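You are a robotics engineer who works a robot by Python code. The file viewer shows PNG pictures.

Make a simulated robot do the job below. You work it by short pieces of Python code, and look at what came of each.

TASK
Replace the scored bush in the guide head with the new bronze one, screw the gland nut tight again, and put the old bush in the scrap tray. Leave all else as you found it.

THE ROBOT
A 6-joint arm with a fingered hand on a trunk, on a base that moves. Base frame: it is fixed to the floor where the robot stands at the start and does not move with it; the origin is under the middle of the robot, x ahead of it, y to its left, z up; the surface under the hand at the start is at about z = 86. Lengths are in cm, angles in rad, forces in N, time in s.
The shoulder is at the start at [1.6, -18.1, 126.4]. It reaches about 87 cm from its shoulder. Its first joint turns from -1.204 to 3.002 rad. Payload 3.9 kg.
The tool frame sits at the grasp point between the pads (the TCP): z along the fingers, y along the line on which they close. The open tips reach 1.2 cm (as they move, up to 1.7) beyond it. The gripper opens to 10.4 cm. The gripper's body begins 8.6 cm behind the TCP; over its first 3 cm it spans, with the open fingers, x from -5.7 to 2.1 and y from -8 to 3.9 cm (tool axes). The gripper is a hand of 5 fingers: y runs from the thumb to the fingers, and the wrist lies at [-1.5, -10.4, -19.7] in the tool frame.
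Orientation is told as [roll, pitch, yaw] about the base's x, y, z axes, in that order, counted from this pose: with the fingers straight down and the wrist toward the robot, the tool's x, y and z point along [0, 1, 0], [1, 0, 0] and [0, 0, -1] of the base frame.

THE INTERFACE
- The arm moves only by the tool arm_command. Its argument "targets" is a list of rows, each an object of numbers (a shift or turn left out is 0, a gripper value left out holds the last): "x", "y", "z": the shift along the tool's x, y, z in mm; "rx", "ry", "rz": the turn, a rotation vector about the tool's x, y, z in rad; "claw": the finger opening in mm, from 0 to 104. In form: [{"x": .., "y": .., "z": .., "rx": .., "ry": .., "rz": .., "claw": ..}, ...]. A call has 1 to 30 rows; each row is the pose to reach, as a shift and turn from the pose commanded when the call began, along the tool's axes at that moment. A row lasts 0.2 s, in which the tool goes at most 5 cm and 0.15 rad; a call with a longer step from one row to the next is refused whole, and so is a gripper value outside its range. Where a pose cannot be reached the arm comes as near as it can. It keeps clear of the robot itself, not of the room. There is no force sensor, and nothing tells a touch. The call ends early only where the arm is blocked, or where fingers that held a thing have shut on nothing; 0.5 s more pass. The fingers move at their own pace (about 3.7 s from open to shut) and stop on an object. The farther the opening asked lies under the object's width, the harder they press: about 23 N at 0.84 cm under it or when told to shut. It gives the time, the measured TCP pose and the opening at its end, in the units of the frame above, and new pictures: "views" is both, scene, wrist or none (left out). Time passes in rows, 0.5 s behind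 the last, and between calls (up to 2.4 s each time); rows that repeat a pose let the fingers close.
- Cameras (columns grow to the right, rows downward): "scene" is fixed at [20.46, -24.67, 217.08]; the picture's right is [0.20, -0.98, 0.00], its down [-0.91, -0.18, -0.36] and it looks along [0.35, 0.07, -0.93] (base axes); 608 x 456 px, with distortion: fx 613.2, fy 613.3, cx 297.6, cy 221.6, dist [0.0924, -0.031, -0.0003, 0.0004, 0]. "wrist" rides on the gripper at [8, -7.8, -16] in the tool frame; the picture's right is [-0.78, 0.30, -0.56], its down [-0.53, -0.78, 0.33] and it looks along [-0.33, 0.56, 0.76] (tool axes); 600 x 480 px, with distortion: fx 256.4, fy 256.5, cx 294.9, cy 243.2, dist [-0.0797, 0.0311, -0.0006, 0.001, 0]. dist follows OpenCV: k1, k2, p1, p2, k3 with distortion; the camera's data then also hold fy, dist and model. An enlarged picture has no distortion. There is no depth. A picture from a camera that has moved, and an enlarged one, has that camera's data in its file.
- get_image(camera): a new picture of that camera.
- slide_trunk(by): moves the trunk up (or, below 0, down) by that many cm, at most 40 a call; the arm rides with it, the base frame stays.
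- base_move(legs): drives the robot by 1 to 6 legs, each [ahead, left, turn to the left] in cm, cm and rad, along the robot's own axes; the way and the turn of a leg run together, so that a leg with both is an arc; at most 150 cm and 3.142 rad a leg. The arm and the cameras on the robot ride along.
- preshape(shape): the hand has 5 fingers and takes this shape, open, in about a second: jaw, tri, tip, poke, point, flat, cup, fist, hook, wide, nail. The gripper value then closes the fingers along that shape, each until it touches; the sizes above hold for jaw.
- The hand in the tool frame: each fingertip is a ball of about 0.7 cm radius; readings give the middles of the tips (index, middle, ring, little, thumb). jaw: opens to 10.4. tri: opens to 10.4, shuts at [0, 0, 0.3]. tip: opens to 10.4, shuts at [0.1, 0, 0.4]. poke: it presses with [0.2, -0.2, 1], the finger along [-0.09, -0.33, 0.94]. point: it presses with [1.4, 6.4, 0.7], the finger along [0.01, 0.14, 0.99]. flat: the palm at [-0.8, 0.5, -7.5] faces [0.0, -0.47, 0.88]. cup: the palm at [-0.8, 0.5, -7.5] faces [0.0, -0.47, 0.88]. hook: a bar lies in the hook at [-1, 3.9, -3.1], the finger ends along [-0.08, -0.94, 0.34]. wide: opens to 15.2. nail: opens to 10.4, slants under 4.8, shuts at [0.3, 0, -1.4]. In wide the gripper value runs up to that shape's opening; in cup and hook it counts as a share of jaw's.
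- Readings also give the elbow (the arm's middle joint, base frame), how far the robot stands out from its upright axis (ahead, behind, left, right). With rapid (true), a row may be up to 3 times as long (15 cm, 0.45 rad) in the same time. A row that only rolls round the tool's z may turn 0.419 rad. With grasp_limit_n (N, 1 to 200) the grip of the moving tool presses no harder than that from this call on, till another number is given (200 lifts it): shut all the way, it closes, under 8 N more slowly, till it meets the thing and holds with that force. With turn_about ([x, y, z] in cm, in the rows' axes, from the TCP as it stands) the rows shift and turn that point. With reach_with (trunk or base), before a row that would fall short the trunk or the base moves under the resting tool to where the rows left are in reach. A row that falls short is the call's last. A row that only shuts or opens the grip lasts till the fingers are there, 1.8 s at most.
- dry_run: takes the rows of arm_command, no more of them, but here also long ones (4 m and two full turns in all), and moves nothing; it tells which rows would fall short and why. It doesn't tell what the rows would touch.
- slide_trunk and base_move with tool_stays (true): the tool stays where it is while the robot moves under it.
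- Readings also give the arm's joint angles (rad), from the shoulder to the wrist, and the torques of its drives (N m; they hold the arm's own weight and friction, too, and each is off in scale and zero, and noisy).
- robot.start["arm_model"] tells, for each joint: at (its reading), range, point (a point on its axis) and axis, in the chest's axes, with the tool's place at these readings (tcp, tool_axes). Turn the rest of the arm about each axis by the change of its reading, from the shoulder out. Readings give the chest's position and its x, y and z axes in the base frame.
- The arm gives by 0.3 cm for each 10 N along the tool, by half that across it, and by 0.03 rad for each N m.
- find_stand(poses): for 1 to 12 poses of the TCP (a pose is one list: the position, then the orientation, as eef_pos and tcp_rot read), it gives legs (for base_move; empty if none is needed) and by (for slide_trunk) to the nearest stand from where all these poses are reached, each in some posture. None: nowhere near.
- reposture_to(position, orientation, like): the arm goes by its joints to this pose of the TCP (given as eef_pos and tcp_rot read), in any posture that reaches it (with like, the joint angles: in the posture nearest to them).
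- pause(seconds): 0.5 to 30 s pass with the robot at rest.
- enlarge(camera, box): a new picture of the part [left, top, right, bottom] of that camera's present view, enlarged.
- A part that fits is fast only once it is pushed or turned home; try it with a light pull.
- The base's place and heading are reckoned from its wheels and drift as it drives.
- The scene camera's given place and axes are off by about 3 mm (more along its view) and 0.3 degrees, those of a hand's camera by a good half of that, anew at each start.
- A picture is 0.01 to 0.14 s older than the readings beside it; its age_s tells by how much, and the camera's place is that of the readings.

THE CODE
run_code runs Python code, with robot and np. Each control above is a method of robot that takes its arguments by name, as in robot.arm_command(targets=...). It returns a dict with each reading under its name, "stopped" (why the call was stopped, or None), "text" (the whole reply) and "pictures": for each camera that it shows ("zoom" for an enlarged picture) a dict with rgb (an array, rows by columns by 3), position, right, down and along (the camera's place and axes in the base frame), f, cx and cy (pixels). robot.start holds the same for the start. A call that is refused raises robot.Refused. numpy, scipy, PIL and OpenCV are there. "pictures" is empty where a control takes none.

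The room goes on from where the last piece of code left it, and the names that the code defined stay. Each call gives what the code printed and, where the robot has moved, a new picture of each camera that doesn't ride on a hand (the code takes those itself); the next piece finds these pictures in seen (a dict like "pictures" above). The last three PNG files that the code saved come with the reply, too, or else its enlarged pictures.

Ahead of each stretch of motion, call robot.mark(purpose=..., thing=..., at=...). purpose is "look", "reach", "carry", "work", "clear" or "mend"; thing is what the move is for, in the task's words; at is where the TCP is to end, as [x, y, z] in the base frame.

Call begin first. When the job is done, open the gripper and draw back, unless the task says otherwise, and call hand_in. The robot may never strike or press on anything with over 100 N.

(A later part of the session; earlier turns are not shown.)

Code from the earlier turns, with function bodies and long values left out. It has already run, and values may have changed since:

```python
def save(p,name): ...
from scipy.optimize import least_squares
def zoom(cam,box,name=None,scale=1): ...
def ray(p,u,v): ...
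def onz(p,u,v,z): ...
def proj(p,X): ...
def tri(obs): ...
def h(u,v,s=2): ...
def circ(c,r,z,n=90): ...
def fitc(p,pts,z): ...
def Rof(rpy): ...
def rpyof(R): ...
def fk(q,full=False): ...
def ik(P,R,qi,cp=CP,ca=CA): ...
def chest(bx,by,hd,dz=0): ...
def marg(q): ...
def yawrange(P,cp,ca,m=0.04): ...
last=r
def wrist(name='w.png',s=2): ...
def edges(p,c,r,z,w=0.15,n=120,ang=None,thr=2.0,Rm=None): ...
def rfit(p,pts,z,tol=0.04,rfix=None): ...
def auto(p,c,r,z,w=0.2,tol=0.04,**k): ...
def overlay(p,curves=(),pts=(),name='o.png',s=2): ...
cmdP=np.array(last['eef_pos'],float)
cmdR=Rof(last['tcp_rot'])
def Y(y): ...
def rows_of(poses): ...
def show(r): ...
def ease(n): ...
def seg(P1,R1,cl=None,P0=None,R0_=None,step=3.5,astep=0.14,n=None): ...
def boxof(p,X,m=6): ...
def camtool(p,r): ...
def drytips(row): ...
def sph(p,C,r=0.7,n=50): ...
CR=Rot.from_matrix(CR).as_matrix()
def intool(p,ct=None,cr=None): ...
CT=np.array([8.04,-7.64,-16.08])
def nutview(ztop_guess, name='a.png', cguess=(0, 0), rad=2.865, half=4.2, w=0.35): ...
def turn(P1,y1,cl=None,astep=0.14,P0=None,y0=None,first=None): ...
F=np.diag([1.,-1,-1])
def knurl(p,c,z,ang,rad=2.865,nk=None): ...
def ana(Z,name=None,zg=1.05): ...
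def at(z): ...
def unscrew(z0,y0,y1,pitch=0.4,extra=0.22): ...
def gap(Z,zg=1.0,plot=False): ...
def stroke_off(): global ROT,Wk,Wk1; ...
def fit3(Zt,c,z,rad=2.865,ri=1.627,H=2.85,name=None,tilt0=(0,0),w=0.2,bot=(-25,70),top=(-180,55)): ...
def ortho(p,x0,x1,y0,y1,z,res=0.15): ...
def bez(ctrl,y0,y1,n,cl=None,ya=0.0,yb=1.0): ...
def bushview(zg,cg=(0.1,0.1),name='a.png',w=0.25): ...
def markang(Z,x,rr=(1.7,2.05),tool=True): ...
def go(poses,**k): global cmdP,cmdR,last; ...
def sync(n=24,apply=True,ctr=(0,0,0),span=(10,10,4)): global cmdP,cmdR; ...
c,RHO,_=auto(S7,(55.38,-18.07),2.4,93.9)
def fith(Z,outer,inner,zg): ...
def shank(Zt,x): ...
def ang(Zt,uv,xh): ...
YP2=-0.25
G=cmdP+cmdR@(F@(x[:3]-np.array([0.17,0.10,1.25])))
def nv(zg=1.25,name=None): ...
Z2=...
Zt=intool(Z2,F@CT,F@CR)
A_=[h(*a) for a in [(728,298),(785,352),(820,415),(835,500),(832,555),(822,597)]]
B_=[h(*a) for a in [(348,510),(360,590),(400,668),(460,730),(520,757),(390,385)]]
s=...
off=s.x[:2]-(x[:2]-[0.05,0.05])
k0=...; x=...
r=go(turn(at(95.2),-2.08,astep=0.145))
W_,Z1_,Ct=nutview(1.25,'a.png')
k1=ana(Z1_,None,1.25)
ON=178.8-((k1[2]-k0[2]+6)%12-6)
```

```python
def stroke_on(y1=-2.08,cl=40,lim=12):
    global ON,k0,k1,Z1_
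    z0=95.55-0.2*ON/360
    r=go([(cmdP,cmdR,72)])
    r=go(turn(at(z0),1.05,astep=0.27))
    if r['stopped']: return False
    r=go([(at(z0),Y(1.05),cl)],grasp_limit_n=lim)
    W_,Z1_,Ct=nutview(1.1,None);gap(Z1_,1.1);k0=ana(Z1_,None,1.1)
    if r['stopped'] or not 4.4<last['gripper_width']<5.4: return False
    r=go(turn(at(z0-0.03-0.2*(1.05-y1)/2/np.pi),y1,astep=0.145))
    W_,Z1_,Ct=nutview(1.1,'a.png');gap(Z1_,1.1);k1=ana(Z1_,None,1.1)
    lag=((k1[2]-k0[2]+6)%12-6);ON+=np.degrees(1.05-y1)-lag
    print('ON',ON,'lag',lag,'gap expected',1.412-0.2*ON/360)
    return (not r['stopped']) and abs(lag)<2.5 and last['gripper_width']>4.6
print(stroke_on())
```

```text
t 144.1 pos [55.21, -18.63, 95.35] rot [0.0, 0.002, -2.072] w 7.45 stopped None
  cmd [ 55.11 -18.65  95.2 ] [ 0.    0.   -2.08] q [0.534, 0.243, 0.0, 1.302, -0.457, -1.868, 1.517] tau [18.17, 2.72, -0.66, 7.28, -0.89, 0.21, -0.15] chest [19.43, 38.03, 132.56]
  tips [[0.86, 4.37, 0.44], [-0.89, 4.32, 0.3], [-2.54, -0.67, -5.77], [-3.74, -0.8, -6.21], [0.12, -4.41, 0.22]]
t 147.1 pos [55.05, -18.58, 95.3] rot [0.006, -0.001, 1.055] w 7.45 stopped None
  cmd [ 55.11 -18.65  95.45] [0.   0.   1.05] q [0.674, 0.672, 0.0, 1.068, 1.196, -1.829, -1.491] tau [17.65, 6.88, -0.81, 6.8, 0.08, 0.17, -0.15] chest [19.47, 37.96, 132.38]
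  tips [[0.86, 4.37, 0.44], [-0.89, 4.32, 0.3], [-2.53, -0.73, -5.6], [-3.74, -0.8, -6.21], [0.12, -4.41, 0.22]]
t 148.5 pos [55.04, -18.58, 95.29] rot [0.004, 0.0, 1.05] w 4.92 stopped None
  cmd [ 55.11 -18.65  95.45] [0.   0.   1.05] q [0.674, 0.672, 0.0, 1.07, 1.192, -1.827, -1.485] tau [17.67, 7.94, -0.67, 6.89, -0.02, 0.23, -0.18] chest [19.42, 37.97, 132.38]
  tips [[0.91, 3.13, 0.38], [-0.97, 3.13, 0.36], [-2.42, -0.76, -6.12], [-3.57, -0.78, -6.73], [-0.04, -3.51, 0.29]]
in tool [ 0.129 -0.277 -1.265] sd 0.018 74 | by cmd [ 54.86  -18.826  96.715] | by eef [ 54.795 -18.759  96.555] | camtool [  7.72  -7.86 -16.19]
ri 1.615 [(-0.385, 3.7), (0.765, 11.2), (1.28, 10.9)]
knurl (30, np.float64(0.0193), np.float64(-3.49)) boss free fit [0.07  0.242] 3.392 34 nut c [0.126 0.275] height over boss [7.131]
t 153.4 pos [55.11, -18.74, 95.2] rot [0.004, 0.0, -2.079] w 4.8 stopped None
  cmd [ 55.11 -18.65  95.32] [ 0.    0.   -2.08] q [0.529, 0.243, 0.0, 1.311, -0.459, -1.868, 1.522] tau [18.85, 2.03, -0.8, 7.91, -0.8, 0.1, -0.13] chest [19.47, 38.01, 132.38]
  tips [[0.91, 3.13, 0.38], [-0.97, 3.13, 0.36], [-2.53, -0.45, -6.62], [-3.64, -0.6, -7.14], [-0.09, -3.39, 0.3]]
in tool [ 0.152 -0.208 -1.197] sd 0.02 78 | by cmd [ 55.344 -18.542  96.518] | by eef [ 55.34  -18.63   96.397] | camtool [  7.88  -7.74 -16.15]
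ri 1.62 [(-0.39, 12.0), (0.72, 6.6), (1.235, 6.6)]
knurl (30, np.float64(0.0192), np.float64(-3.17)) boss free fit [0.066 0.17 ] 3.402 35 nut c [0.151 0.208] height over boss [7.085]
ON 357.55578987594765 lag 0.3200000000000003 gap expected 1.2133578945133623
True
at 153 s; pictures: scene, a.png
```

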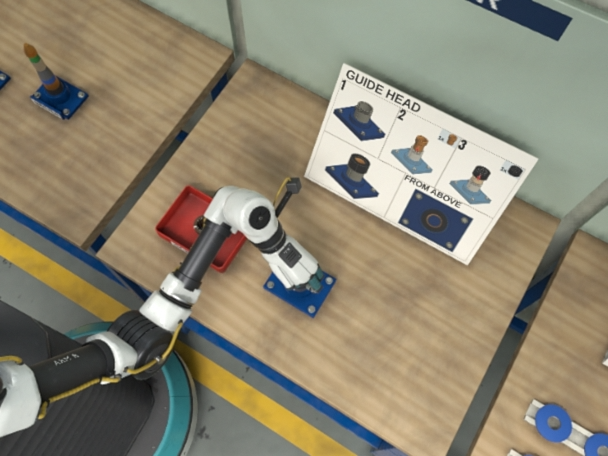

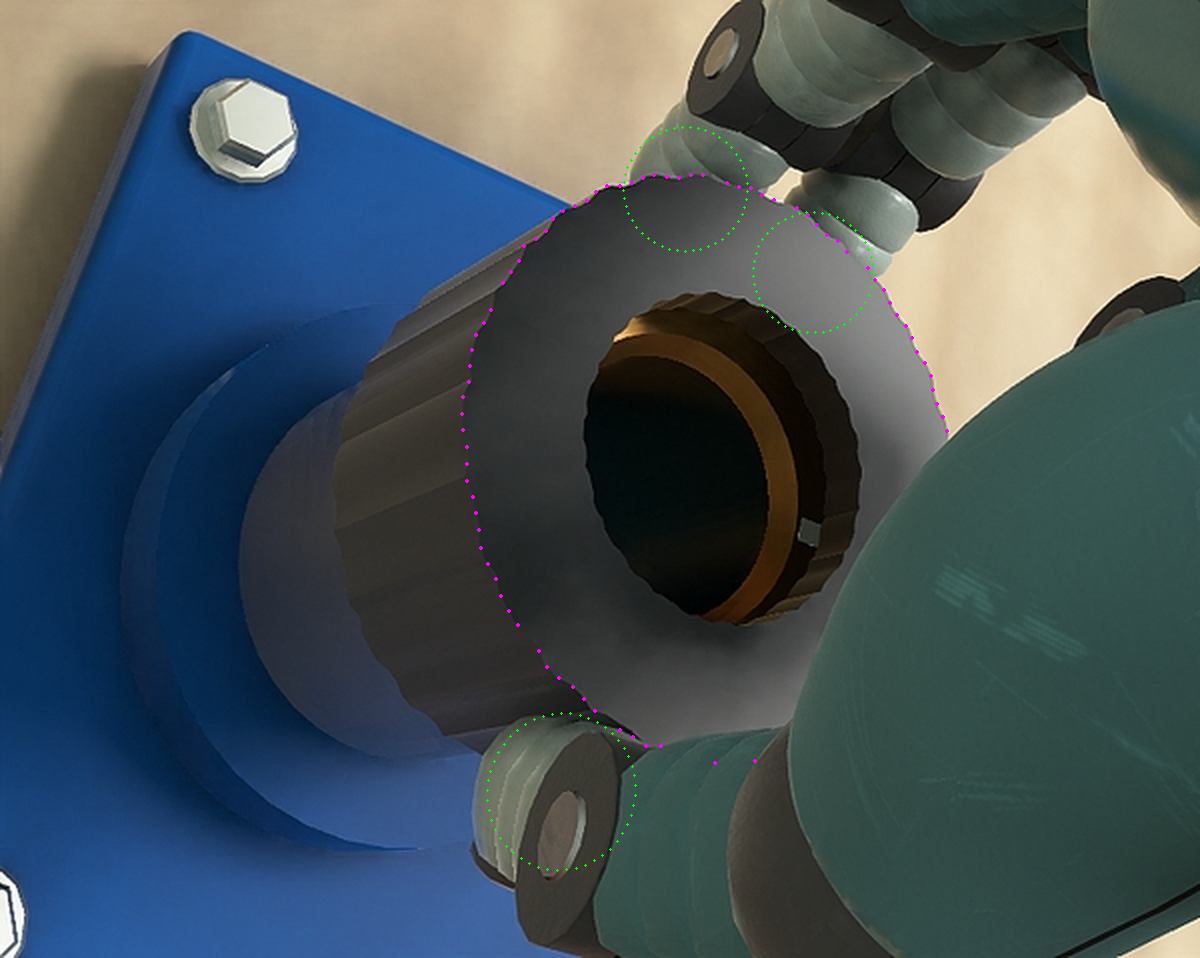

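```python
for i in range(3):
    ok=stroke_on();print('----',ok)
    if not ok: break
```

```text
t 154.8 pos [55.14, -18.76, 95.23] rot [0.002, 0.002, -2.076] w 7.46 stopped None
  cmd [ 55.11 -18.65  95.32] [ 0.    0.   -2.08] q [0.531, 0.243, 0.0, 1.309, -0.456, -1.869, 1.52] tau [17.76, 3.02, -0.5, 7.43, -0.95, 0.23, -0.14] chest [19.49, 38.06, 132.49]
  tips [[0.86, 4.3, 0.4], [-0.97, 4.25, 0.37], [-2.52, -0.73, -5.83], [-3.61, -0.94, -6.22], [-0.03, -4.48, 0.21]]
t 158.0 pos [55.13, -18.75, 95.56] rot [-0.002, 0.003, 1.049] w 7.35 stopped None
  cmd [ 55.11 -18.65  95.35] [0.   0.   1.05] q [0.668, 0.674, 0.0, 1.077, 1.194, -1.822, -1.485] tau [18.06, 6.73, -0.8, 6.51, 0.2, 0.16, -0.13] chest [19.53, 37.9, 132.38]
  tips [[0.86, 4.3, 0.4], [-0.97, 4.25, 0.37], [-2.49, -0.72, -5.46], [-3.61, -0.94, -6.22], [0.04, -4.41, 0.28]]
t 159.5 pos [55.2, -18.6, 95.51] rot [0.0, 0.001, 1.049] w 4.9 stopped None
  cmd [ 55.11 -18.65  95.35] [0.   0.   1.05] q [0.67, 0.674, 0.0, 1.075, 1.196, -1.822, -1.485] tau [17.53, 8.42, -0.67, 6.39, -0.07, 0.1, -0.19] chest [19.57, 37.92, 132.44]
  tips [[0.86, 3.02, 0.41], [-0.92, 3.11, 0.47], [-2.51, -0.66, -6.22], [-3.59, -0.75, -6.81], [0.06, -3.52, 0.28]]
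in tool [ 0.193 -0.288 -1.105] sd 0.024 75 | by cmd [ 54.799 -18.804  96.457] | by eef [ 54.89  -18.753  96.616] | camtool [  8.03  -7.74 -15.96]
ri 1.616 [(-0.39, 4.0), (0.67, 11.6), (1.195, 11.5)]
knurl (30, np.float64(0.0211), np.float64(-2.01)) boss free fit [0.109 0.218] 3.409 35 nut c [0.158 0.216] height over boss [7.278]
t 164.5 pos [54.86, -18.64, 95.23] rot [0.005, -0.001, -2.081] w 4.9 stopped None
  cmd [ 55.11 -18.65  95.22] [ 0.    0.   -2.08] q [0.529, 0.243, 0.0, 1.311, -0.461, -1.871, 1.524] tau [18.54, 1.51, -0.81, 7.61, -0.57, 0.23, -0.13] chest [19.56, 37.95, 132.44]
  tips [[0.86, 3.02, 0.41], [-0.86, 3.1, 0.47], [-2.54, -0.31, -6.58], [-3.77, -0.6, -7.08], [0.06, -3.52, 0.28]]
in tool [ 0.212 -0.207 -1.043] sd 0.022 78 | by cmd [ 55.396 -18.573  96.265] | by eef [ 55.142 -18.559  96.274] | camtool [  8.14  -7.88 -16.17]
ri 1.626 [(-0.395, 12.7), (0.62, 7.9), (1.14, 7.2)]
knurl (30, np.float64(0.0222), np.float64(-1.81)) boss free fit [0.109 0.165] 3.434 36 nut c [0.23  0.239] height over boss [7.035]
ON 536.6915797518953 lag 0.1999999999999993 gap expected 1.113838011248947
---- True
t 165.9 pos [54.99, -18.52, 95.37] rot [0.003, 0.003, -2.079] w 7.48 stopped None
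  cmd [ 55.11 -18.65  95.22] [ 0.    0.   -2.08] q [0.531, 0.241, 0.0, 1.307, -0.459, -1.873, 1.522] tau [17.95, 3.08, -0.72, 7.48, -0.94, 0.22, -0.2] chest [19.45, 38.03, 132.55]
  tips [[0.91, 4.48, 0.31], [-0.8, 4.38, 0.44], [-2.5, -0.59, -5.72], [-3.52, -0.83, -6.43], [0.02, -4.43, 0.37]]
t 169.0 pos [55.21, -18.68, 95.01] rot [0.0, 0.002, 1.052] w 7.47 stopped None
  cmd [ 55.11 -18.65  95.25] [0.   0.   1.05] q [0.674, 0.668, 0.0, 1.063, 1.187, -1.824, -1.497] tau [17.12, 6.77, -0.57, 7.27, 0.05, 0.26, -0.15] chest [19.44, 37.88, 132.52]
  tips [[0.91, 4.48, 0.31], [-0.8, 4.38, 0.44], [-2.47, -0.69, -5.62], [-3.6, -0.8, -6.19], [0.02, -4.43, 0.37]]
t 170.4 pos [55.24, -18.66, 94.97] rot [0.0, 0.005, 1.053] w 4.92 stopped None
  cmd [ 55.11 -18.65  95.25] [0.   0.   1.05] q [0.672, 0.668, 0.0, 1.066, 1.185, -1.822, -1.494] tau [17.15, 7.84, -0.7, 6.84, -0.05, 0.12, -0.15] chest [19.46, 37.89, 132.52]
  tips [[0.91, 3.17, 0.45], [-0.95, 3.18, 0.39], [-2.5, -0.74, -6.02], [-3.58, -0.85, -6.59], [0.04, -3.47, 0.25]]
in tool [ 0.172 -0.217 -1.246] sd 0.022 78 | by cmd [ 54.853 -18.753  96.497] | by eef [ 54.986 -18.758  96.217] | camtool [  8.01  -7.81 -16.24]
ri 1.624 [(-0.395, 3.3), (0.565, 11.9), (1.085, 11.6)]
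knurl (30, np.float64(0.0211), np.float64(-1.56)) boss free fit [0.1   0.146] 3.415 31 nut c [0.192 0.254] height over boss [6.968]
t 175.4 pos [55.04, -18.71, 95.08] rot [0.003, 0.003, -2.079] w 4.91 stopped None
  cmd [ 55.11 -18.65  95.12] [ 0.    0.   -2.08] q [0.529, 0.243, 0.0, 1.304, -0.456, -1.866, 1.525] tau [18.81, 2.0, -0.73, 7.98, -0.85, 0.2, -0.09] chest [19.46, 37.98, 132.31]
  tips [[0.91, 3.17, 0.45], [-0.85, 3.04, 0.46], [-2.43, -0.38, -6.55], [-3.69, -0.6, -7.09], [0.0, -3.48, 0.29]]
in tool [ 0.199 -0.195 -1.247] sd 0.018 80 | by cmd [ 55.379 -18.577  96.369] | by eef [ 55.304 -18.638  96.328] | camtool [  7.94  -7.83 -16.09]
ri 1.622 [(-0.39, 11.6), (0.19, 2.4), (0.525, 8.8), (1.04, 8.5)]
knurl (30, np.float64(0.0178), np.float64(-1.01)) boss free fit [0.053 0.058] 3.447 34 nut c [0.19  0.184] height over boss [6.944]
ON 715.477369627843 lag 0.5499999999999998 gap expected 1.014512572428976
---- True
t 176.9 pos [55.18, -18.63, 95.12] rot [0.001, 0.003, -2.079] w 7.46 stopped None
  cmd [ 55.11 -18.65  95.12] [ 0.    0.   -2.08] q [0.532, 0.243, 0.0, 1.299, -0.456, -1.866, 1.524] tau [17.49, 3.26, -0.51, 7.3, -0.91, 0.23, -0.11] chest [19.47, 38.03, 132.31]
  tips [[0.94, 4.36, 0.37], [-0.75, 4.32, 0.43], [-2.51, -0.66, -5.63], [-3.59, -0.85, -6.22], [-0.16, -4.34, 0.28]]
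t 180.0 pos [55.19, -18.5, 95.24] rot [-0.001, -0.008, 1.054] w 7.46 stopped None
  cmd [ 55.11 -18.65  95.15] [0.   0.   1.05] q [0.67, 0.672, 0.0, 1.065, 1.199, -1.82, -1.497] tau [17.17, 7.17, -0.63, 7.04, 0.07, 0.23, -0.12] chest [19.35, 38.03, 132.52]
  tips [[0.94, 4.36, 0.37], [-0.75, 4.32, 0.43], [-2.53, -0.67, -5.43], [-3.59, -0.85, -6.22], [-0.03, -4.36, 0.14]]
t 181.5 pos [55.24, -18.49, 95.21] rot [-0.001, -0.005, 1.05] w 4.83 stopped None
  cmd [ 55.11 -18.65  95.15] [0.   0.   1.05] q [0.67, 0.67, 0.0, 1.065, 1.197, -1.819, -1.494] tau [17.33, 8.32, -0.58, 6.88, -0.05, 0.19, -0.15] chest [19.35, 38.04, 132.52]
  tips [[0.84, 3.14, 0.41], [-0.8, 3.11, 0.42], [-2.47, -0.61, -6.19], [-3.6, -0.59, -6.88], [-0.07, -3.57, 0.26]]
in tool [ 0.109 -0.244 -1.104] sd 0.02 80 | by cmd [ 54.894 -18.807  96.257] | by eef [ 55.02  -18.652  96.313] | camtool [  7.99  -7.9  -15.9 ]
ri 1.627 [(-0.395, 3.7), (0.48, 14.4), (1.005, 14.6)]
knurl (30, np.float64(0.0213), np.float64(-0.21)) boss free fit [-0.007  0.21 ] 3.436 34 nut c [0.112 0.253] height over boss [7.116]
t 186.6 pos [55.09, -18.73, 95.05] rot [0.002, 0.0, -2.078] w 4.9 stopped None
  cmd [ 55.11 -18.65  95.02] [ 0.    0.   -2.08] q [0.529, 0.241, 0.0, 1.302, -0.459, -1.862, 1.524] tau [18.86, 2.23, -0.59, 8.63, -0.93, 0.25, -0.1] chest [19.39, 38.04, 132.52]
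  tips [[0.84, 3.14, 0.41], [-0.91, 3.07, 0.41], [-2.53, -0.36, -6.55], [-3.7, -0.57, -6.98], [-0.07, -3.57, 0.26]]
in tool [ 0.125 -0.202 -1.157] sd 0.021 81 | by cmd [ 55.318 -18.535  96.18 ] | by eef [ 55.295 -18.613  96.208] | camtool [  8.14  -7.75 -15.95]
ri 1.625 [(-0.39, 10.9), (0.43, 8.8), (0.945, 8.6)]
knurl (30, np.float64(0.0207), np.float64(-0.08)) boss free fit [-0.063  0.056] 3.471 34 nut c [0.117 0.19 ] height over boss [6.91]
ON 894.6831595037906 lag 0.1299999999999999 gap expected 0.9149538002756719
---- True
at 187 s; pictures: scene, a.png
```

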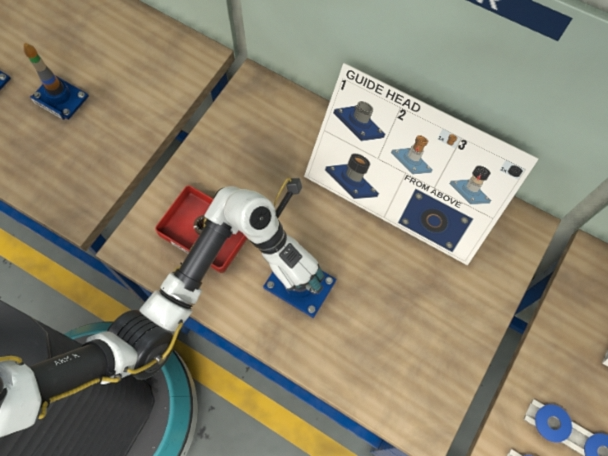

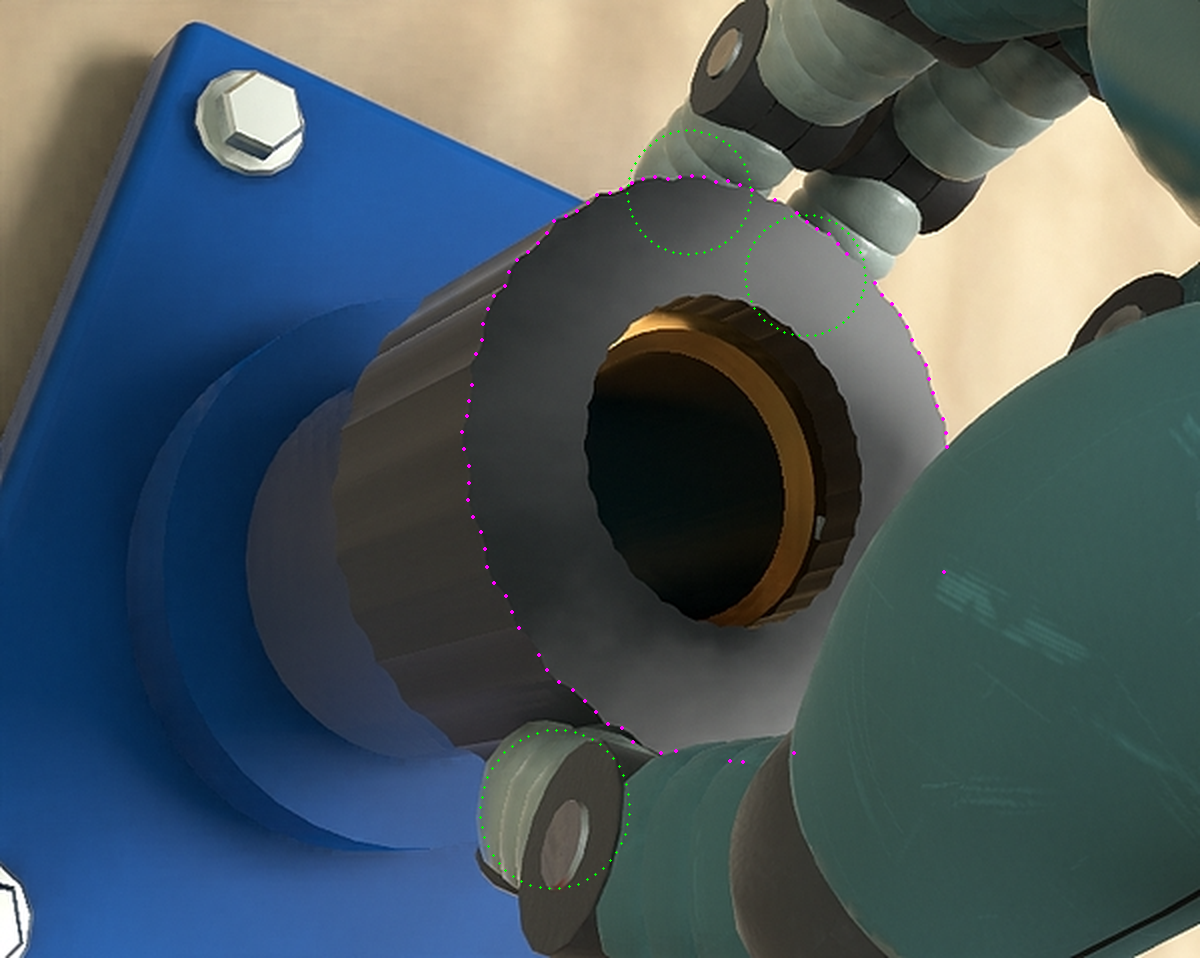

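```python
print(stroke_on(cl=45,lim=200))
```

```text
t 187.9 pos [55.05, -18.69, 95.08] rot [0.002, 0.002, -2.076] w 7.33 stopped None
  cmd [ 55.11 -18.65  95.02] [ 0.    0.   -2.08] q [0.531, 0.243, 0.0, 1.302, -0.457, -1.864, 1.524] tau [17.6, 3.12, -0.8, 7.51, -0.92, 0.22, -0.13] chest [19.55, 38.12, 132.4]
  tips [[0.9, 4.31, 0.43], [-0.93, 4.37, 0.35], [-2.51, -0.63, -5.77], [-3.68, -0.81, -6.3], [-0.06, -4.44, 0.4]]
t 191.1 pos [55.02, -18.53, 95.15] rot [0.0, 0.001, 1.052] w 7.33 stopped None
  cmd [ 55.11 -18.65  95.05] [0.   0.   1.05] q [0.665, 0.67, 0.0, 1.073, 1.192, -1.819, -1.492] tau [17.14, 7.17, -0.71, 7.25, 0.08, 0.24, -0.11] chest [19.43, 37.94, 132.35]
  tips [[0.9, 4.31, 0.43], [-0.93, 4.37, 0.35], [-2.52, -0.68, -5.59], [-3.79, -0.91, -6.18], [-0.06, -4.44, 0.4]]
t 192.4 pos [55.05, -18.56, 95.12] rot [0.0, 0.001, 1.049] w 4.68 stopped None
  cmd [ 55.11 -18.65  95.05] [0.   0.   1.05] q [0.667, 0.67, 0.0, 1.072, 1.19, -1.817, -1.489] tau [17.13, 7.18, -1.01, 7.69, 0.22, 0.23, -0.12] chest [19.43, 37.91, 132.35]
  tips [[0.9, 3.1, 0.37], [-0.82, 3.09, 0.36], [-2.54, -0.74, -6.21], [-3.57, -0.83, -6.67], [-0.04, -3.49, 0.33]]
in tool [ 0.098 -0.153 -0.996] sd 0.022 74 | by cmd [ 54.949 -18.734  96.049] | by eef [ 54.889 -18.643  96.116] | camtool [  7.97  -7.82 -16.09]
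ri 1.636 [(-0.41, 3.8), (0.365, 14.3), (0.885, 14.8)]
knurl (30, np.float64(0.0207), np.float64(0.49)) boss free fit [-0.062  0.053] 3.466 35 nut c [0.1   0.154] height over boss [6.999]
t 197.4 pos [55.0, -18.64, 94.95] rot [0.004, -0.003, -2.079] w 4.89 stopped None
  cmd [ 55.11 -18.65  94.92] [ 0.    0.   -2.08] q [0.527, 0.239, 0.0, 1.3, -0.463, -1.861, 1.529] tau [18.05, 1.56, -0.6, 7.02, -0.63, 0.17, -0.13] chest [19.48, 37.99, 132.44]
  tips [[0.95, 3.2, 0.45], [-0.82, 3.09, 0.36], [-2.5, -0.4, -6.48], [-3.73, -0.59, -6.97], [0.02, -3.39, 0.31]]
in tool [ 0.187 -0.18  -1.101] sd 0.022 84 | by cmd [ 55.361 -18.584  96.024] | by eef [ 55.249 -18.569  96.051] | camtool [  8.06  -7.66 -16.05]
ri 1.623 [(-0.395, 12.5), (0.325, 9.3), (0.845, 9.7)]
knurl (30, np.float64(0.0184), np.float64(0.65)) boss free fit [-0.022  0.048] 3.437 35 nut c [0.188 0.178] height over boss [6.733]
ON 1073.8589493797383 lag 0.16000000000000014 gap expected 0.8154116947890342
True
at 197 s; pictures: scene, a.png
```

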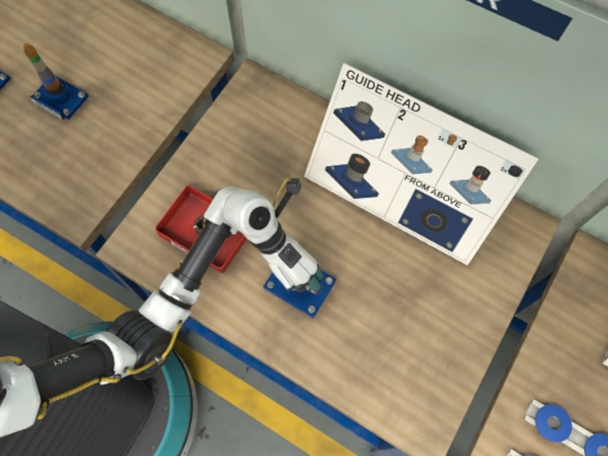

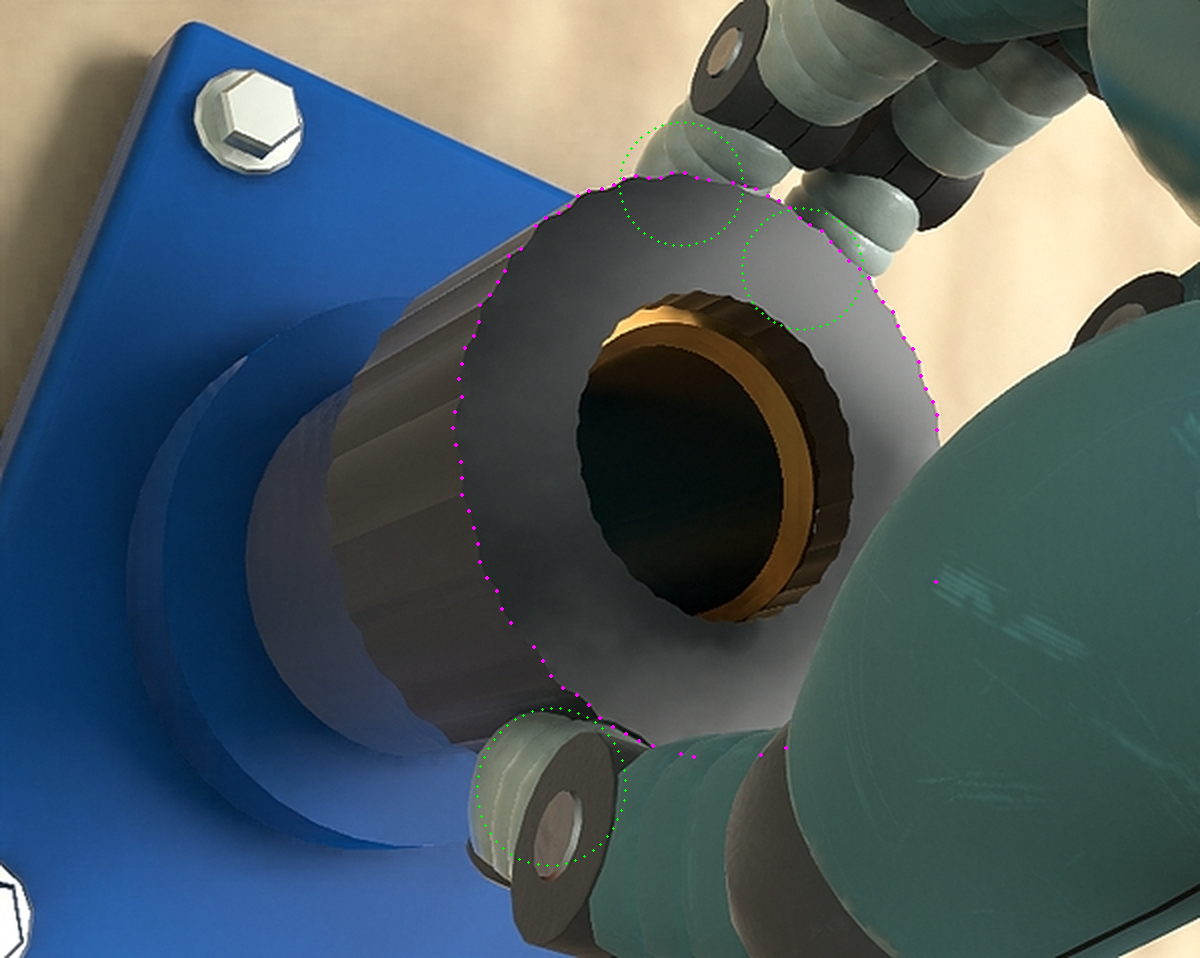

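```python
z0=94.95
r=go([(cmdP,cmdR,72)])
r=go(turn(at(z0),-0.6,astep=0.25))
r=go([(at(z0),Y(-0.6),44)],grasp_limit_n=200)
W_,Z1_,Ct=nutview(1.1,None);gap(Z1_,1.1);k0=ana(Z1_,None,1.1)
yy=-0.6
def step(d=0.16):
    global yy,k0,ON,Z1_
    y_before=last['tcp_rot'][2]
    r=go([(at(z0),Y(yy-d/2),None),(at(z0),Y(yy-d),None)]);yy-=d
    W_,Z1_,Ct=nutview(1.1,'a.png');gap(Z1_,1.1);k1=ana(Z1_,None,1.1)
    lag=(k1[2]-k0[2]+1.5)%12-1.5;k0=k1;mv=np.degrees(y_before-r['tcp_rot'][2])-lag;ON+=mv
    print('>>> lag',round(lag,2),'nut moved',round(mv,2),'ON',round(ON,1),'yaw err',round(r['tcp_rot'][2]-yy,3))
    return mv
for i in range(7):
    mv=step()
    if mv<6.5 or last['stopped'] or last['gripper_width']<4.5: break
```

```text
t 198.8 pos [55.11, -18.65, 94.91] rot [0.004, -0.002, -2.078] w 6.9 stopped None
  cmd [ 55.11 -18.65  94.92] [ 0.    0.   -2.08] q [0.527, 0.239, 0.0, 1.302, -0.461, -1.861, 1.527] tau [17.58, 3.28, -0.56, 7.24, -0.92, 0.21, -0.15] chest [19.5, 38.03, 132.44]
  tips [[0.83, 4.31, 0.34], [-0.9, 4.39, 0.41], [-2.43, -0.66, -5.61], [-3.76, -0.77, -6.38], [0.02, -4.51, 0.15]]
t 200.8 pos [55.05, -18.55, 95.03] rot [0.001, 0.0, -0.6] w 6.89 stopped None
  cmd [ 55.11 -18.65  94.95] [ 0.   0.  -0.6] q [0.131, 0.654, 0.0, 1.785, 0.412, -1.278, 0.438] tau [11.66, 7.61, -0.88, 6.55, -0.66, 0.71, -0.19] chest [19.28, 38.05, 132.45]
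  tips [[0.83, 4.31, 0.34], [-0.9, 4.39, 0.41], [-2.54, -0.73, -5.52], [-3.72, -0.92, -6.28], [0.02, -4.51, 0.15]]
t 202.8 pos [55.04, -18.61, 95.11] rot [0.001, 0.002, -0.6] w 4.94 stopped None
  cmd [ 55.11 -18.65  94.95] [ 0.   0.  -0.6] q [0.133, 0.654, 0.0, 1.778, 0.414, -1.276, 0.436] tau [11.37, 8.38, -0.65, 5.71, -0.87, 0.62, -0.23] chest [19.31, 38.11, 132.38]
  tips [[0.83, 3.17, 0.37], [-0.9, 3.34, 0.44], [-2.44, -0.53, -6.53], [-3.74, -0.58, -6.99], [-0.01, -3.31, 0.33]]
in tool [ 0.065 -0.061 -1.057] sd 0.02 77 | by cmd [ 55.096 -18.562  96.007] | by eef [ 55.028 -18.524  96.167] | camtool [  7.98  -7.64 -16.11]
ri 1.623 [(-0.395, 4.9), (0.19, 3.9), (0.385, 6.7), (0.905, 10.4)]
knurl (30, np.float64(0.0193), np.float64(-0.51)) boss free fit [-0.157 -0.13 ] 3.482 37 nut c [0.07  0.067] height over boss [6.723]
t 203.6 pos [55.09, -18.59, 95.1] rot [0.003, 0.0, -0.759] w 4.95 stopped None
  cmd [ 55.11 -18.65  94.95] [ 0.    0.   -0.76] q [0.154, 0.59, 0.0, 1.773, 0.271, -1.335, 0.565] tau [12.37, 7.59, -0.78, 5.72, -1.16, 0.42, -0.18] chest [19.44, 38.15, 132.35]
  tips [[0.83, 3.17, 0.37], [-0.85, 3.34, 0.41], [-2.44, -0.53, -6.53], [-3.74, -0.58, -6.99], [-0.01, -3.31, 0.33]]
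in tool [ 0.025 -0.052 -1.033] sd 0.022 76 | by cmd [ 55.09  -18.596  95.983] | by eef [ 55.067 -18.538  96.133] | camtool [  8.04  -7.65 -15.91]
ri 1.625 [(-0.39, 5.4), (0.19, 3.1), (0.385, 6.9), (0.905, 9.8)]
knurl (30, np.float64(0.0188), np.float64(1.06)) boss free fit [-0.204 -0.101] 3.484 36 nut c [0.027 0.052] height over boss [6.805]
>>> lag 1.57 nut moved 7.54 ON 1081.4 yaw err 0.001
t 204.4 pos [55.12, -18.55, 94.99] rot [0.0, 0.003, -0.917] w 4.95 stopped None
  cmd [ 55.11 -18.65  94.95] [ 0.    0.   -0.92] q [0.194, 0.518, 0.0, 1.747, 0.133, -1.414, 0.674] tau [12.06, 6.98, -0.48, 6.47, -0.97, 0.2, -0.22] chest [19.42, 38.13, 132.35]
  tips [[0.83, 3.17, 0.37], [-0.85, 3.34, 0.41], [-2.44, -0.53, -6.53], [-3.74, -0.58, -6.99], [-0.01, -3.31, 0.33]]
in tool [ 0.024 -0.087 -1.073] sd 0.022 80 | by cmd [ 55.076 -18.566  96.023] | by eef [ 55.088 -18.469  96.064] | camtool [  7.95  -7.71 -16.19]
ri 1.624 [(-0.39, 5.0), (0.19, 1.9), (0.38, 6.2), (0.9, 8.8)]
knurl (30, np.float64(0.0223), np.float64(1.15)) boss free fit [-0.201 -0.128] 3.488 37 nut c [0.014 0.064] height over boss [6.784]
>>> lag 0.09 nut moved 8.96 ON 1090.4 yaw err 0.003
t 205.3 pos [55.13, -18.58, 95.0] rot [0.001, 0.0, -1.077] w 4.91 stopped None
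  cmd [ 55.11 -18.65  94.95] [ 0.    0.   -1.08] q [0.23, 0.456, 0.0, 1.714, 0.002, -1.477, 0.782] tau [13.8, 6.24, -0.8, 6.79, -1.37, 0.65, -0.09] chest [19.41, 38.12, 132.35]
  tips [[0.97, 3.23, 0.42], [-0.85, 3.34, 0.41], [-2.44, -0.53, -6.53], [-3.74, -0.58, -6.99], [-0.01, -3.31, 0.33]]
in tool [ 0.014 -0.084 -1.005] sd 0.02 81 | by cmd [ 55.083 -18.569  95.955] | by eef [ 55.102 -18.5    96.005] | camtool [  8.08  -7.76 -16.13]
ri 1.628 [(-0.395, 4.8), (0.37, 7.0), (0.89, 7.4)]
knurl (30, np.float64(0.0195), np.float64(1.75)) boss free fit [-0.208 -0.099] 3.497 36 nut c [0.005 0.07 ] height over boss [6.859]
>>> lag 0.6 nut moved 8.57 ON 1098.9 yaw err 0.003
t 206.3 pos [55.14, -18.6, 94.97] rot [-0.003, -0.001, -1.24] w 4.91 stopped None
  cmd [ 55.11 -18.65  94.95] [ 0.    0.   -1.24] q [0.272, 0.398, 0.0, 1.669, -0.117, -1.538, 0.892] tau [13.66, 6.11, -0.47, 5.84, -0.96, 0.4, -0.12] chest [19.44, 38.13, 132.35]
  tips [[0.97, 3.23, 0.42], [-0.95, 3.28, 0.45], [-2.44, -0.53, -6.53], [-3.74, -0.58, -6.99], [-0.01, -3.31, 0.33]]
in tool [ 0.013 -0.06  -1.   ] sd 0.02 82 | by cmd [ 55.103 -18.589  95.95 ] | by eef [ 55.135 -18.537  95.97 ] | camtool [  8.14  -7.73 -16.28]
ri 1.631 [(-0.39, 4.4), (0.35, 8.1), (0.865, 8.5)]
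knurl (30, np.float64(0.0199), np.float64(1.35)) boss free fit [-0.179 -0.086] 3.487 37 nut c [0.03  0.085] height over boss [6.831]
>>> lag -0.4 nut moved 9.74 ON 1108.7 yaw err 0.0
t 207.2 pos [55.25, -18.76, 95.0] rot [0.002, -0.003, -1.397] w 4.87 stopped None
  cmd [ 55.11 -18.65  94.95] [ 0.   0.  -1.4] q [0.314, 0.351, 0.0, 1.616, -0.22, -1.595, 1.004] tau [14.13, 5.34, -0.51, 6.04, -1.03, 0.22, -0.04] chest [19.48, 38.13, 132.35]
  tips [[1.06, 3.15, 0.37], [-0.82, 3.36, 0.35], [-2.44, -0.53, -6.53], [-3.74, -0.58, -6.99], [-0.16, -3.33, 0.3]]
in tool [-0.044 -0.054 -1.01 ] sd 0.021 84 | by cmd [ 55.057 -18.604  95.96 ] | by eef [ 55.195 -18.712  96.009] | camtool [  8.    -7.78 -16.12]
ri 1.63 [(-0.395, 5.0), (0.335, 8.5), (0.86, 8.9)]
knurl (30, np.float64(0.0184), np.float64(4.01)) boss free fit [-0.262 -0.081] 3.482 37 nut c [-0.036  0.073] height over boss [6.81]
>>> lag 2.66 nut moved 6.34 ON 1115.0 yaw err 0.003
at 207 s; pictures: scene, a.png
```

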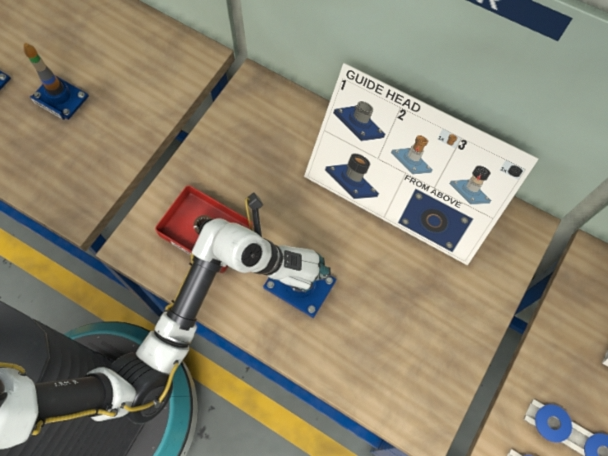

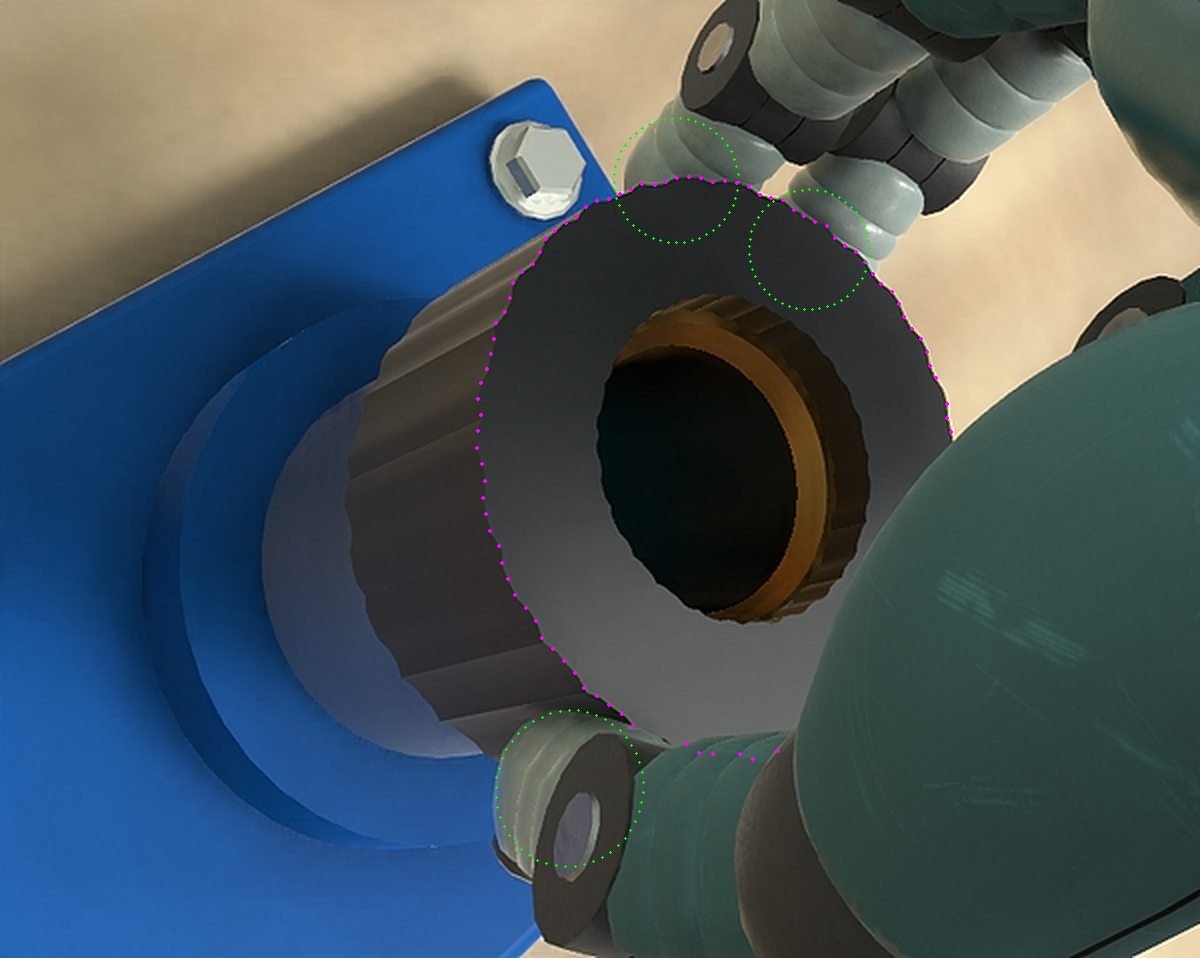

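```python
for i in range(2):
    mv=step(0.15)
    if mv<1.5 or last['stopped'] or last['gripper_width']<4.5: break
```

```text
t 208.1 pos [55.27, -18.78, 94.99] rot [0.006, 0.001, -1.534] w 4.87 stopped None
  cmd [ 55.11 -18.65  94.95] [ 0.    0.   -1.55] q [0.354, 0.319, 0.0, 1.564, -0.286, -1.651, 1.105] tau [14.04, 4.75, -0.59, 5.92, -1.24, -0.03, 0.03] chest [19.53, 38.16, 132.39]
  tips [[0.93, 3.2, 0.42], [-0.82, 3.36, 0.35], [-2.44, -0.53, -6.53], [-3.74, -0.58, -6.99], [-0.16, -3.33, 0.3]]
in tool [-0.03  -0.1   -1.096] sd 0.018 82 | by cmd [ 55.078 -18.551  96.046] | by eef [ 55.23  -18.683  96.086] | camtool [  8.17  -7.79 -16.15]
ri 1.624 [(-0.39, 6.2), (0.32, 8.2), (0.835, 8.8)]
knurl (30, np.float64(0.0199), np.float64(5.29)) boss free fit [-0.273 -0.096] 3.473 37 nut c [-0.028  0.102] height over boss [6.656]
>>> lag 1.28 nut moved 6.57 ON 1121.6 yaw err 0.016
t 209.0 pos [55.19, -18.62, 95.0] rot [0.0, 0.004, -1.684] w 4.78 stopped None
  cmd [ 55.11 -18.65  94.95] [ 0.   0.  -1.7] q [0.401, 0.29, 0.0, 1.494, -0.354, -1.71, 1.213] tau [14.8, 4.49, -0.87, 5.93, -1.19, -0.04, 0.13] chest [19.5, 38.18, 132.39]
  tips [[1.03, 3.19, 0.38], [-1.02, 3.22, 0.38], [-2.44, -0.53, -6.53], [-3.74, -0.58, -6.99], [-0.16, -3.33, 0.3]]
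in tool [ 0.06  -0.106 -1.108] sd 0.022 83 | by cmd [ 55.183 -18.553  96.058] | by eef [ 55.261 -18.526  96.109] | camtool [  8.02  -7.73 -16.07]
ri 1.625 [(-0.385, 7.4), (0.315, 9.1), (0.83, 9.7)]
knurl (30, np.float64(0.0197), np.float64(-0.03)) boss free fit [-0.172 -0.112] 3.49 37 nut c [0.05  0.091] height over boss [6.747]
>>> lag 6.68 nut moved 1.91 ON 1123.5 yaw err 0.016
at 209 s; pictures: scene, a.png
```

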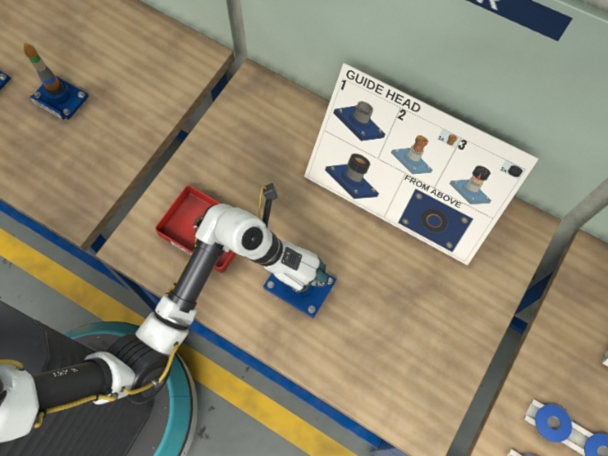

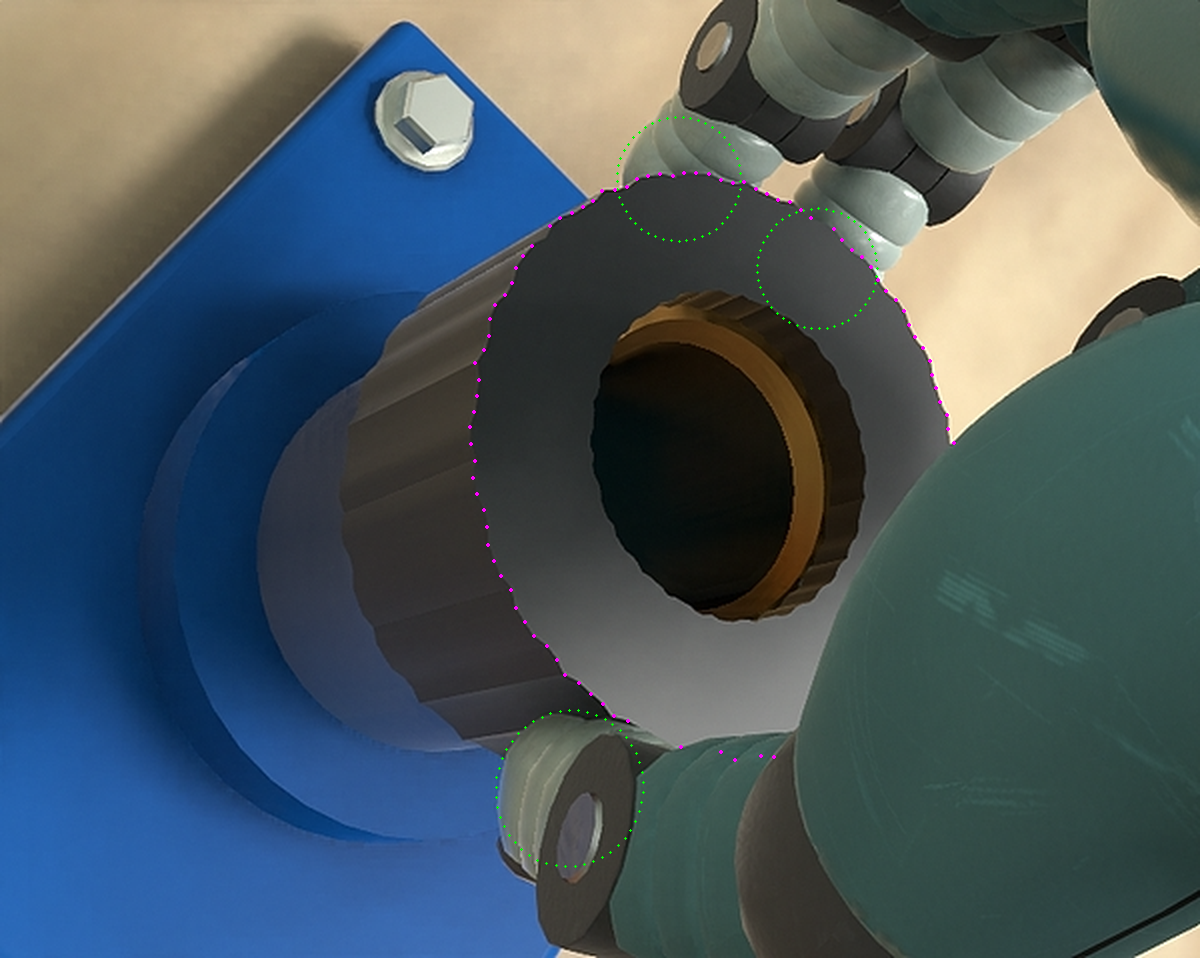

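```python
r=go([(cmdP,cmdR,38)])
W_,Z1_,Ct=nutview(1.1,None);k0=ana(Z1_,None,1.1)
mv=step(0.13)
```

```text
t 209.8 pos [55.19, -18.6, 94.99] rot [0.0, 0.004, -1.682] w 4.51 stopped None
  cmd [ 55.11 -18.65  94.95] [ 0.   0.  -1.7] q [0.403, 0.29, 0.0, 1.494, -0.353, -1.71, 1.211] tau [14.27, 5.19, -0.8, 6.58, -1.1, 0.02, 0.16] chest [19.48, 38.18, 132.39]
  tips [[0.96, 3.13, 0.43], [-0.99, 3.2, 0.43], [-2.44, -0.53, -6.53], [-3.74, -0.58, -6.99], [-0.18, -3.18, 0.33]]
in tool [ 0.074 -0.092 -1.124] sd 0.021 85 | by cmd [ 55.195 -18.568  96.074] | by eef [ 55.273 -18.521  96.114] | camtool [  8.03  -7.7  -16.07]
knurl (30, np.float64(0.0206), np.float64(-0.0)) boss free fit [-0.144 -0.117] 3.48 36 nut c [0.074 0.094] height over boss [6.71]
t 210.5 pos [55.15, -18.57, 94.88] rot [0.002, 0.002, -1.802] w 4.53 stopped None
  cmd [ 55.11 -18.65  94.95] [ 0.    0.   -1.83] q [0.44, 0.271, 0.0, 1.438, -0.398, -1.752, 1.304] tau [15.74, 3.94, -0.59, 6.15, -1.19, -0.12, 0.35] chest [19.5, 38.15, 132.39]
  tips [[0.96, 3.13, 0.43], [-0.86, 3.27, 0.36], [-2.44, -0.53, -6.53], [-3.74, -0.58, -6.99], [-0.21, -3.27, 0.29]]
in tool [ 0.025 -0.072 -1.109] sd 0.02 88 | by cmd [ 55.153 -18.587  96.059] | by eef [ 55.188 -18.507  95.989] | camtool [  8.08  -7.55 -16.12]
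ri 1.625 [(-0.385, 8.6), (0.305, 7.9), (0.82, 9.6)]
knurl (30, np.float64(0.0178), np.float64(2.46)) boss free fit [-0.204 -0.122] 3.477 36 nut c [0.027 0.075] height over boss [6.7]
>>> lag 2.46 nut moved 4.42 ON 1127.9 yaw err 0.028
at 211 s; pictures: scene, a.png
```

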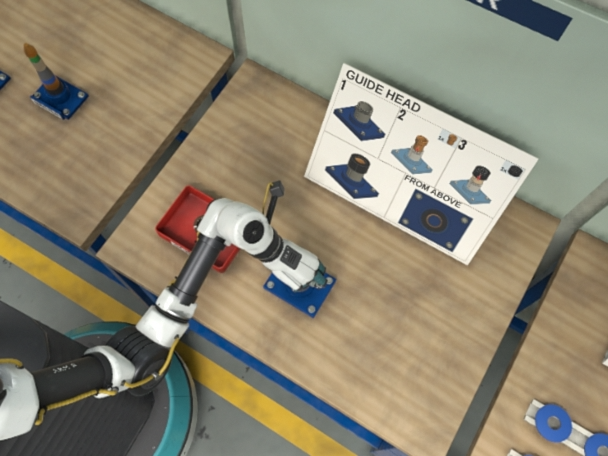

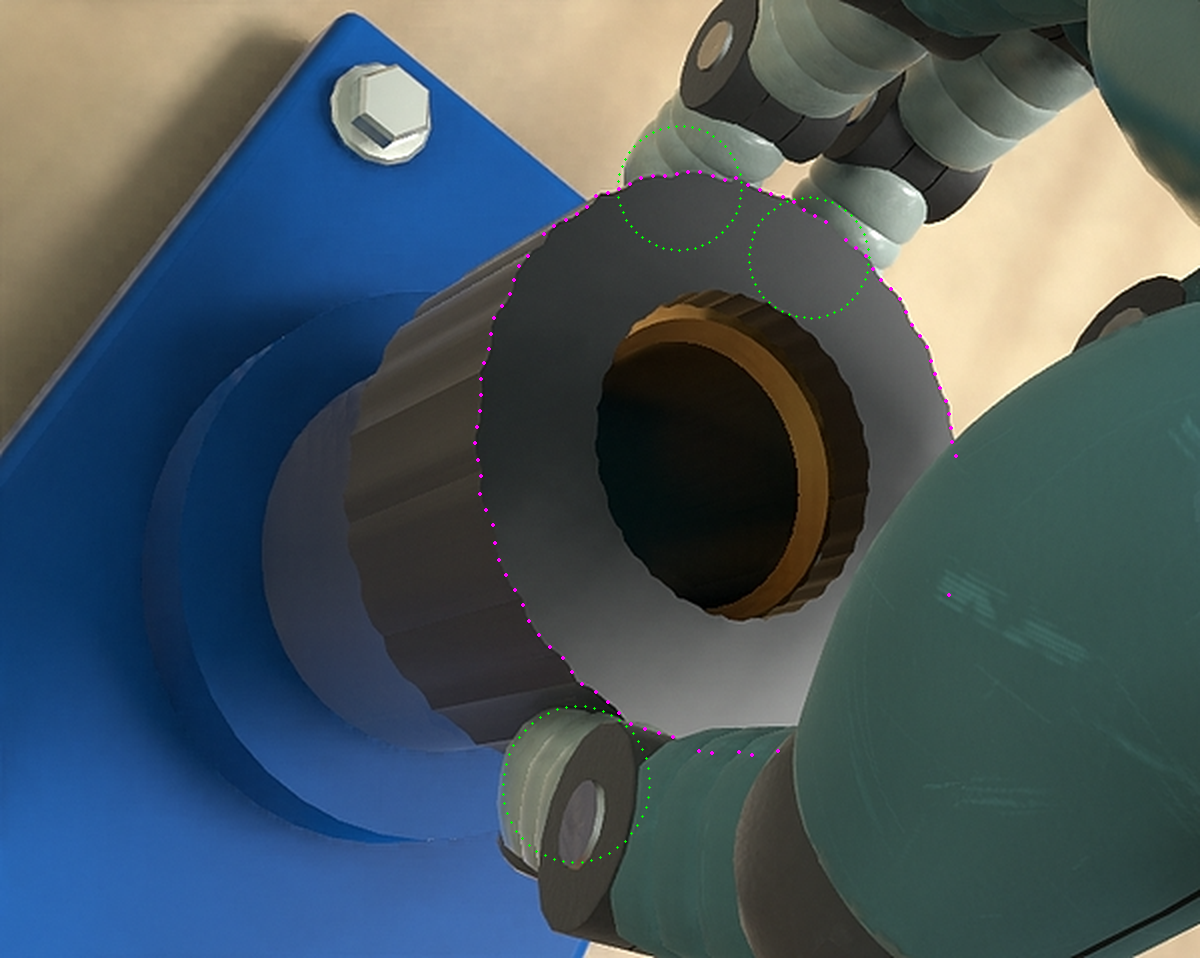

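```python
mv=step(0.11)
```

```text
t 211.2 pos [55.33, -18.68, 94.84] rot [0.002, 0.005, -1.91] w 4.49 stopped None
  cmd [ 55.11 -18.65  94.95] [ 0.    0.   -1.94] q [0.476, 0.257, 0.0, 1.384, -0.424, -1.796, 1.389] tau [15.31, 4.55, -0.69, 6.48, -1.47, -0.48, 0.4] chest [19.68, 38.07, 132.46]
  tips [[1.14, 3.04, 0.38], [-0.86, 3.27, 0.36], [-2.44, -0.53, -6.53], [-3.74, -0.58, -6.99], [-0.28, -3.26, 0.3]]
in tool [-0.059 -0.065 -1.124] sd 0.022 83 | by cmd [ 55.078 -18.568  96.074] | by eef [ 55.292 -18.604  95.964] | camtool [  8.    -7.82 -16.11]
ri 1.623 [(-0.385, 10.4), (0.295, 8.1), (0.81, 9.4)]
knurl (30, np.float64(0.021), np.float64(-5.85)) boss free fit [-0.296 -0.154] 3.484 36 nut c [-0.058  0.069] height over boss [6.665]
>>> lag 3.69 nut moved 2.5 ON 1130.4 yaw err 0.03
at 211 s; pictures: scene, a.png
```

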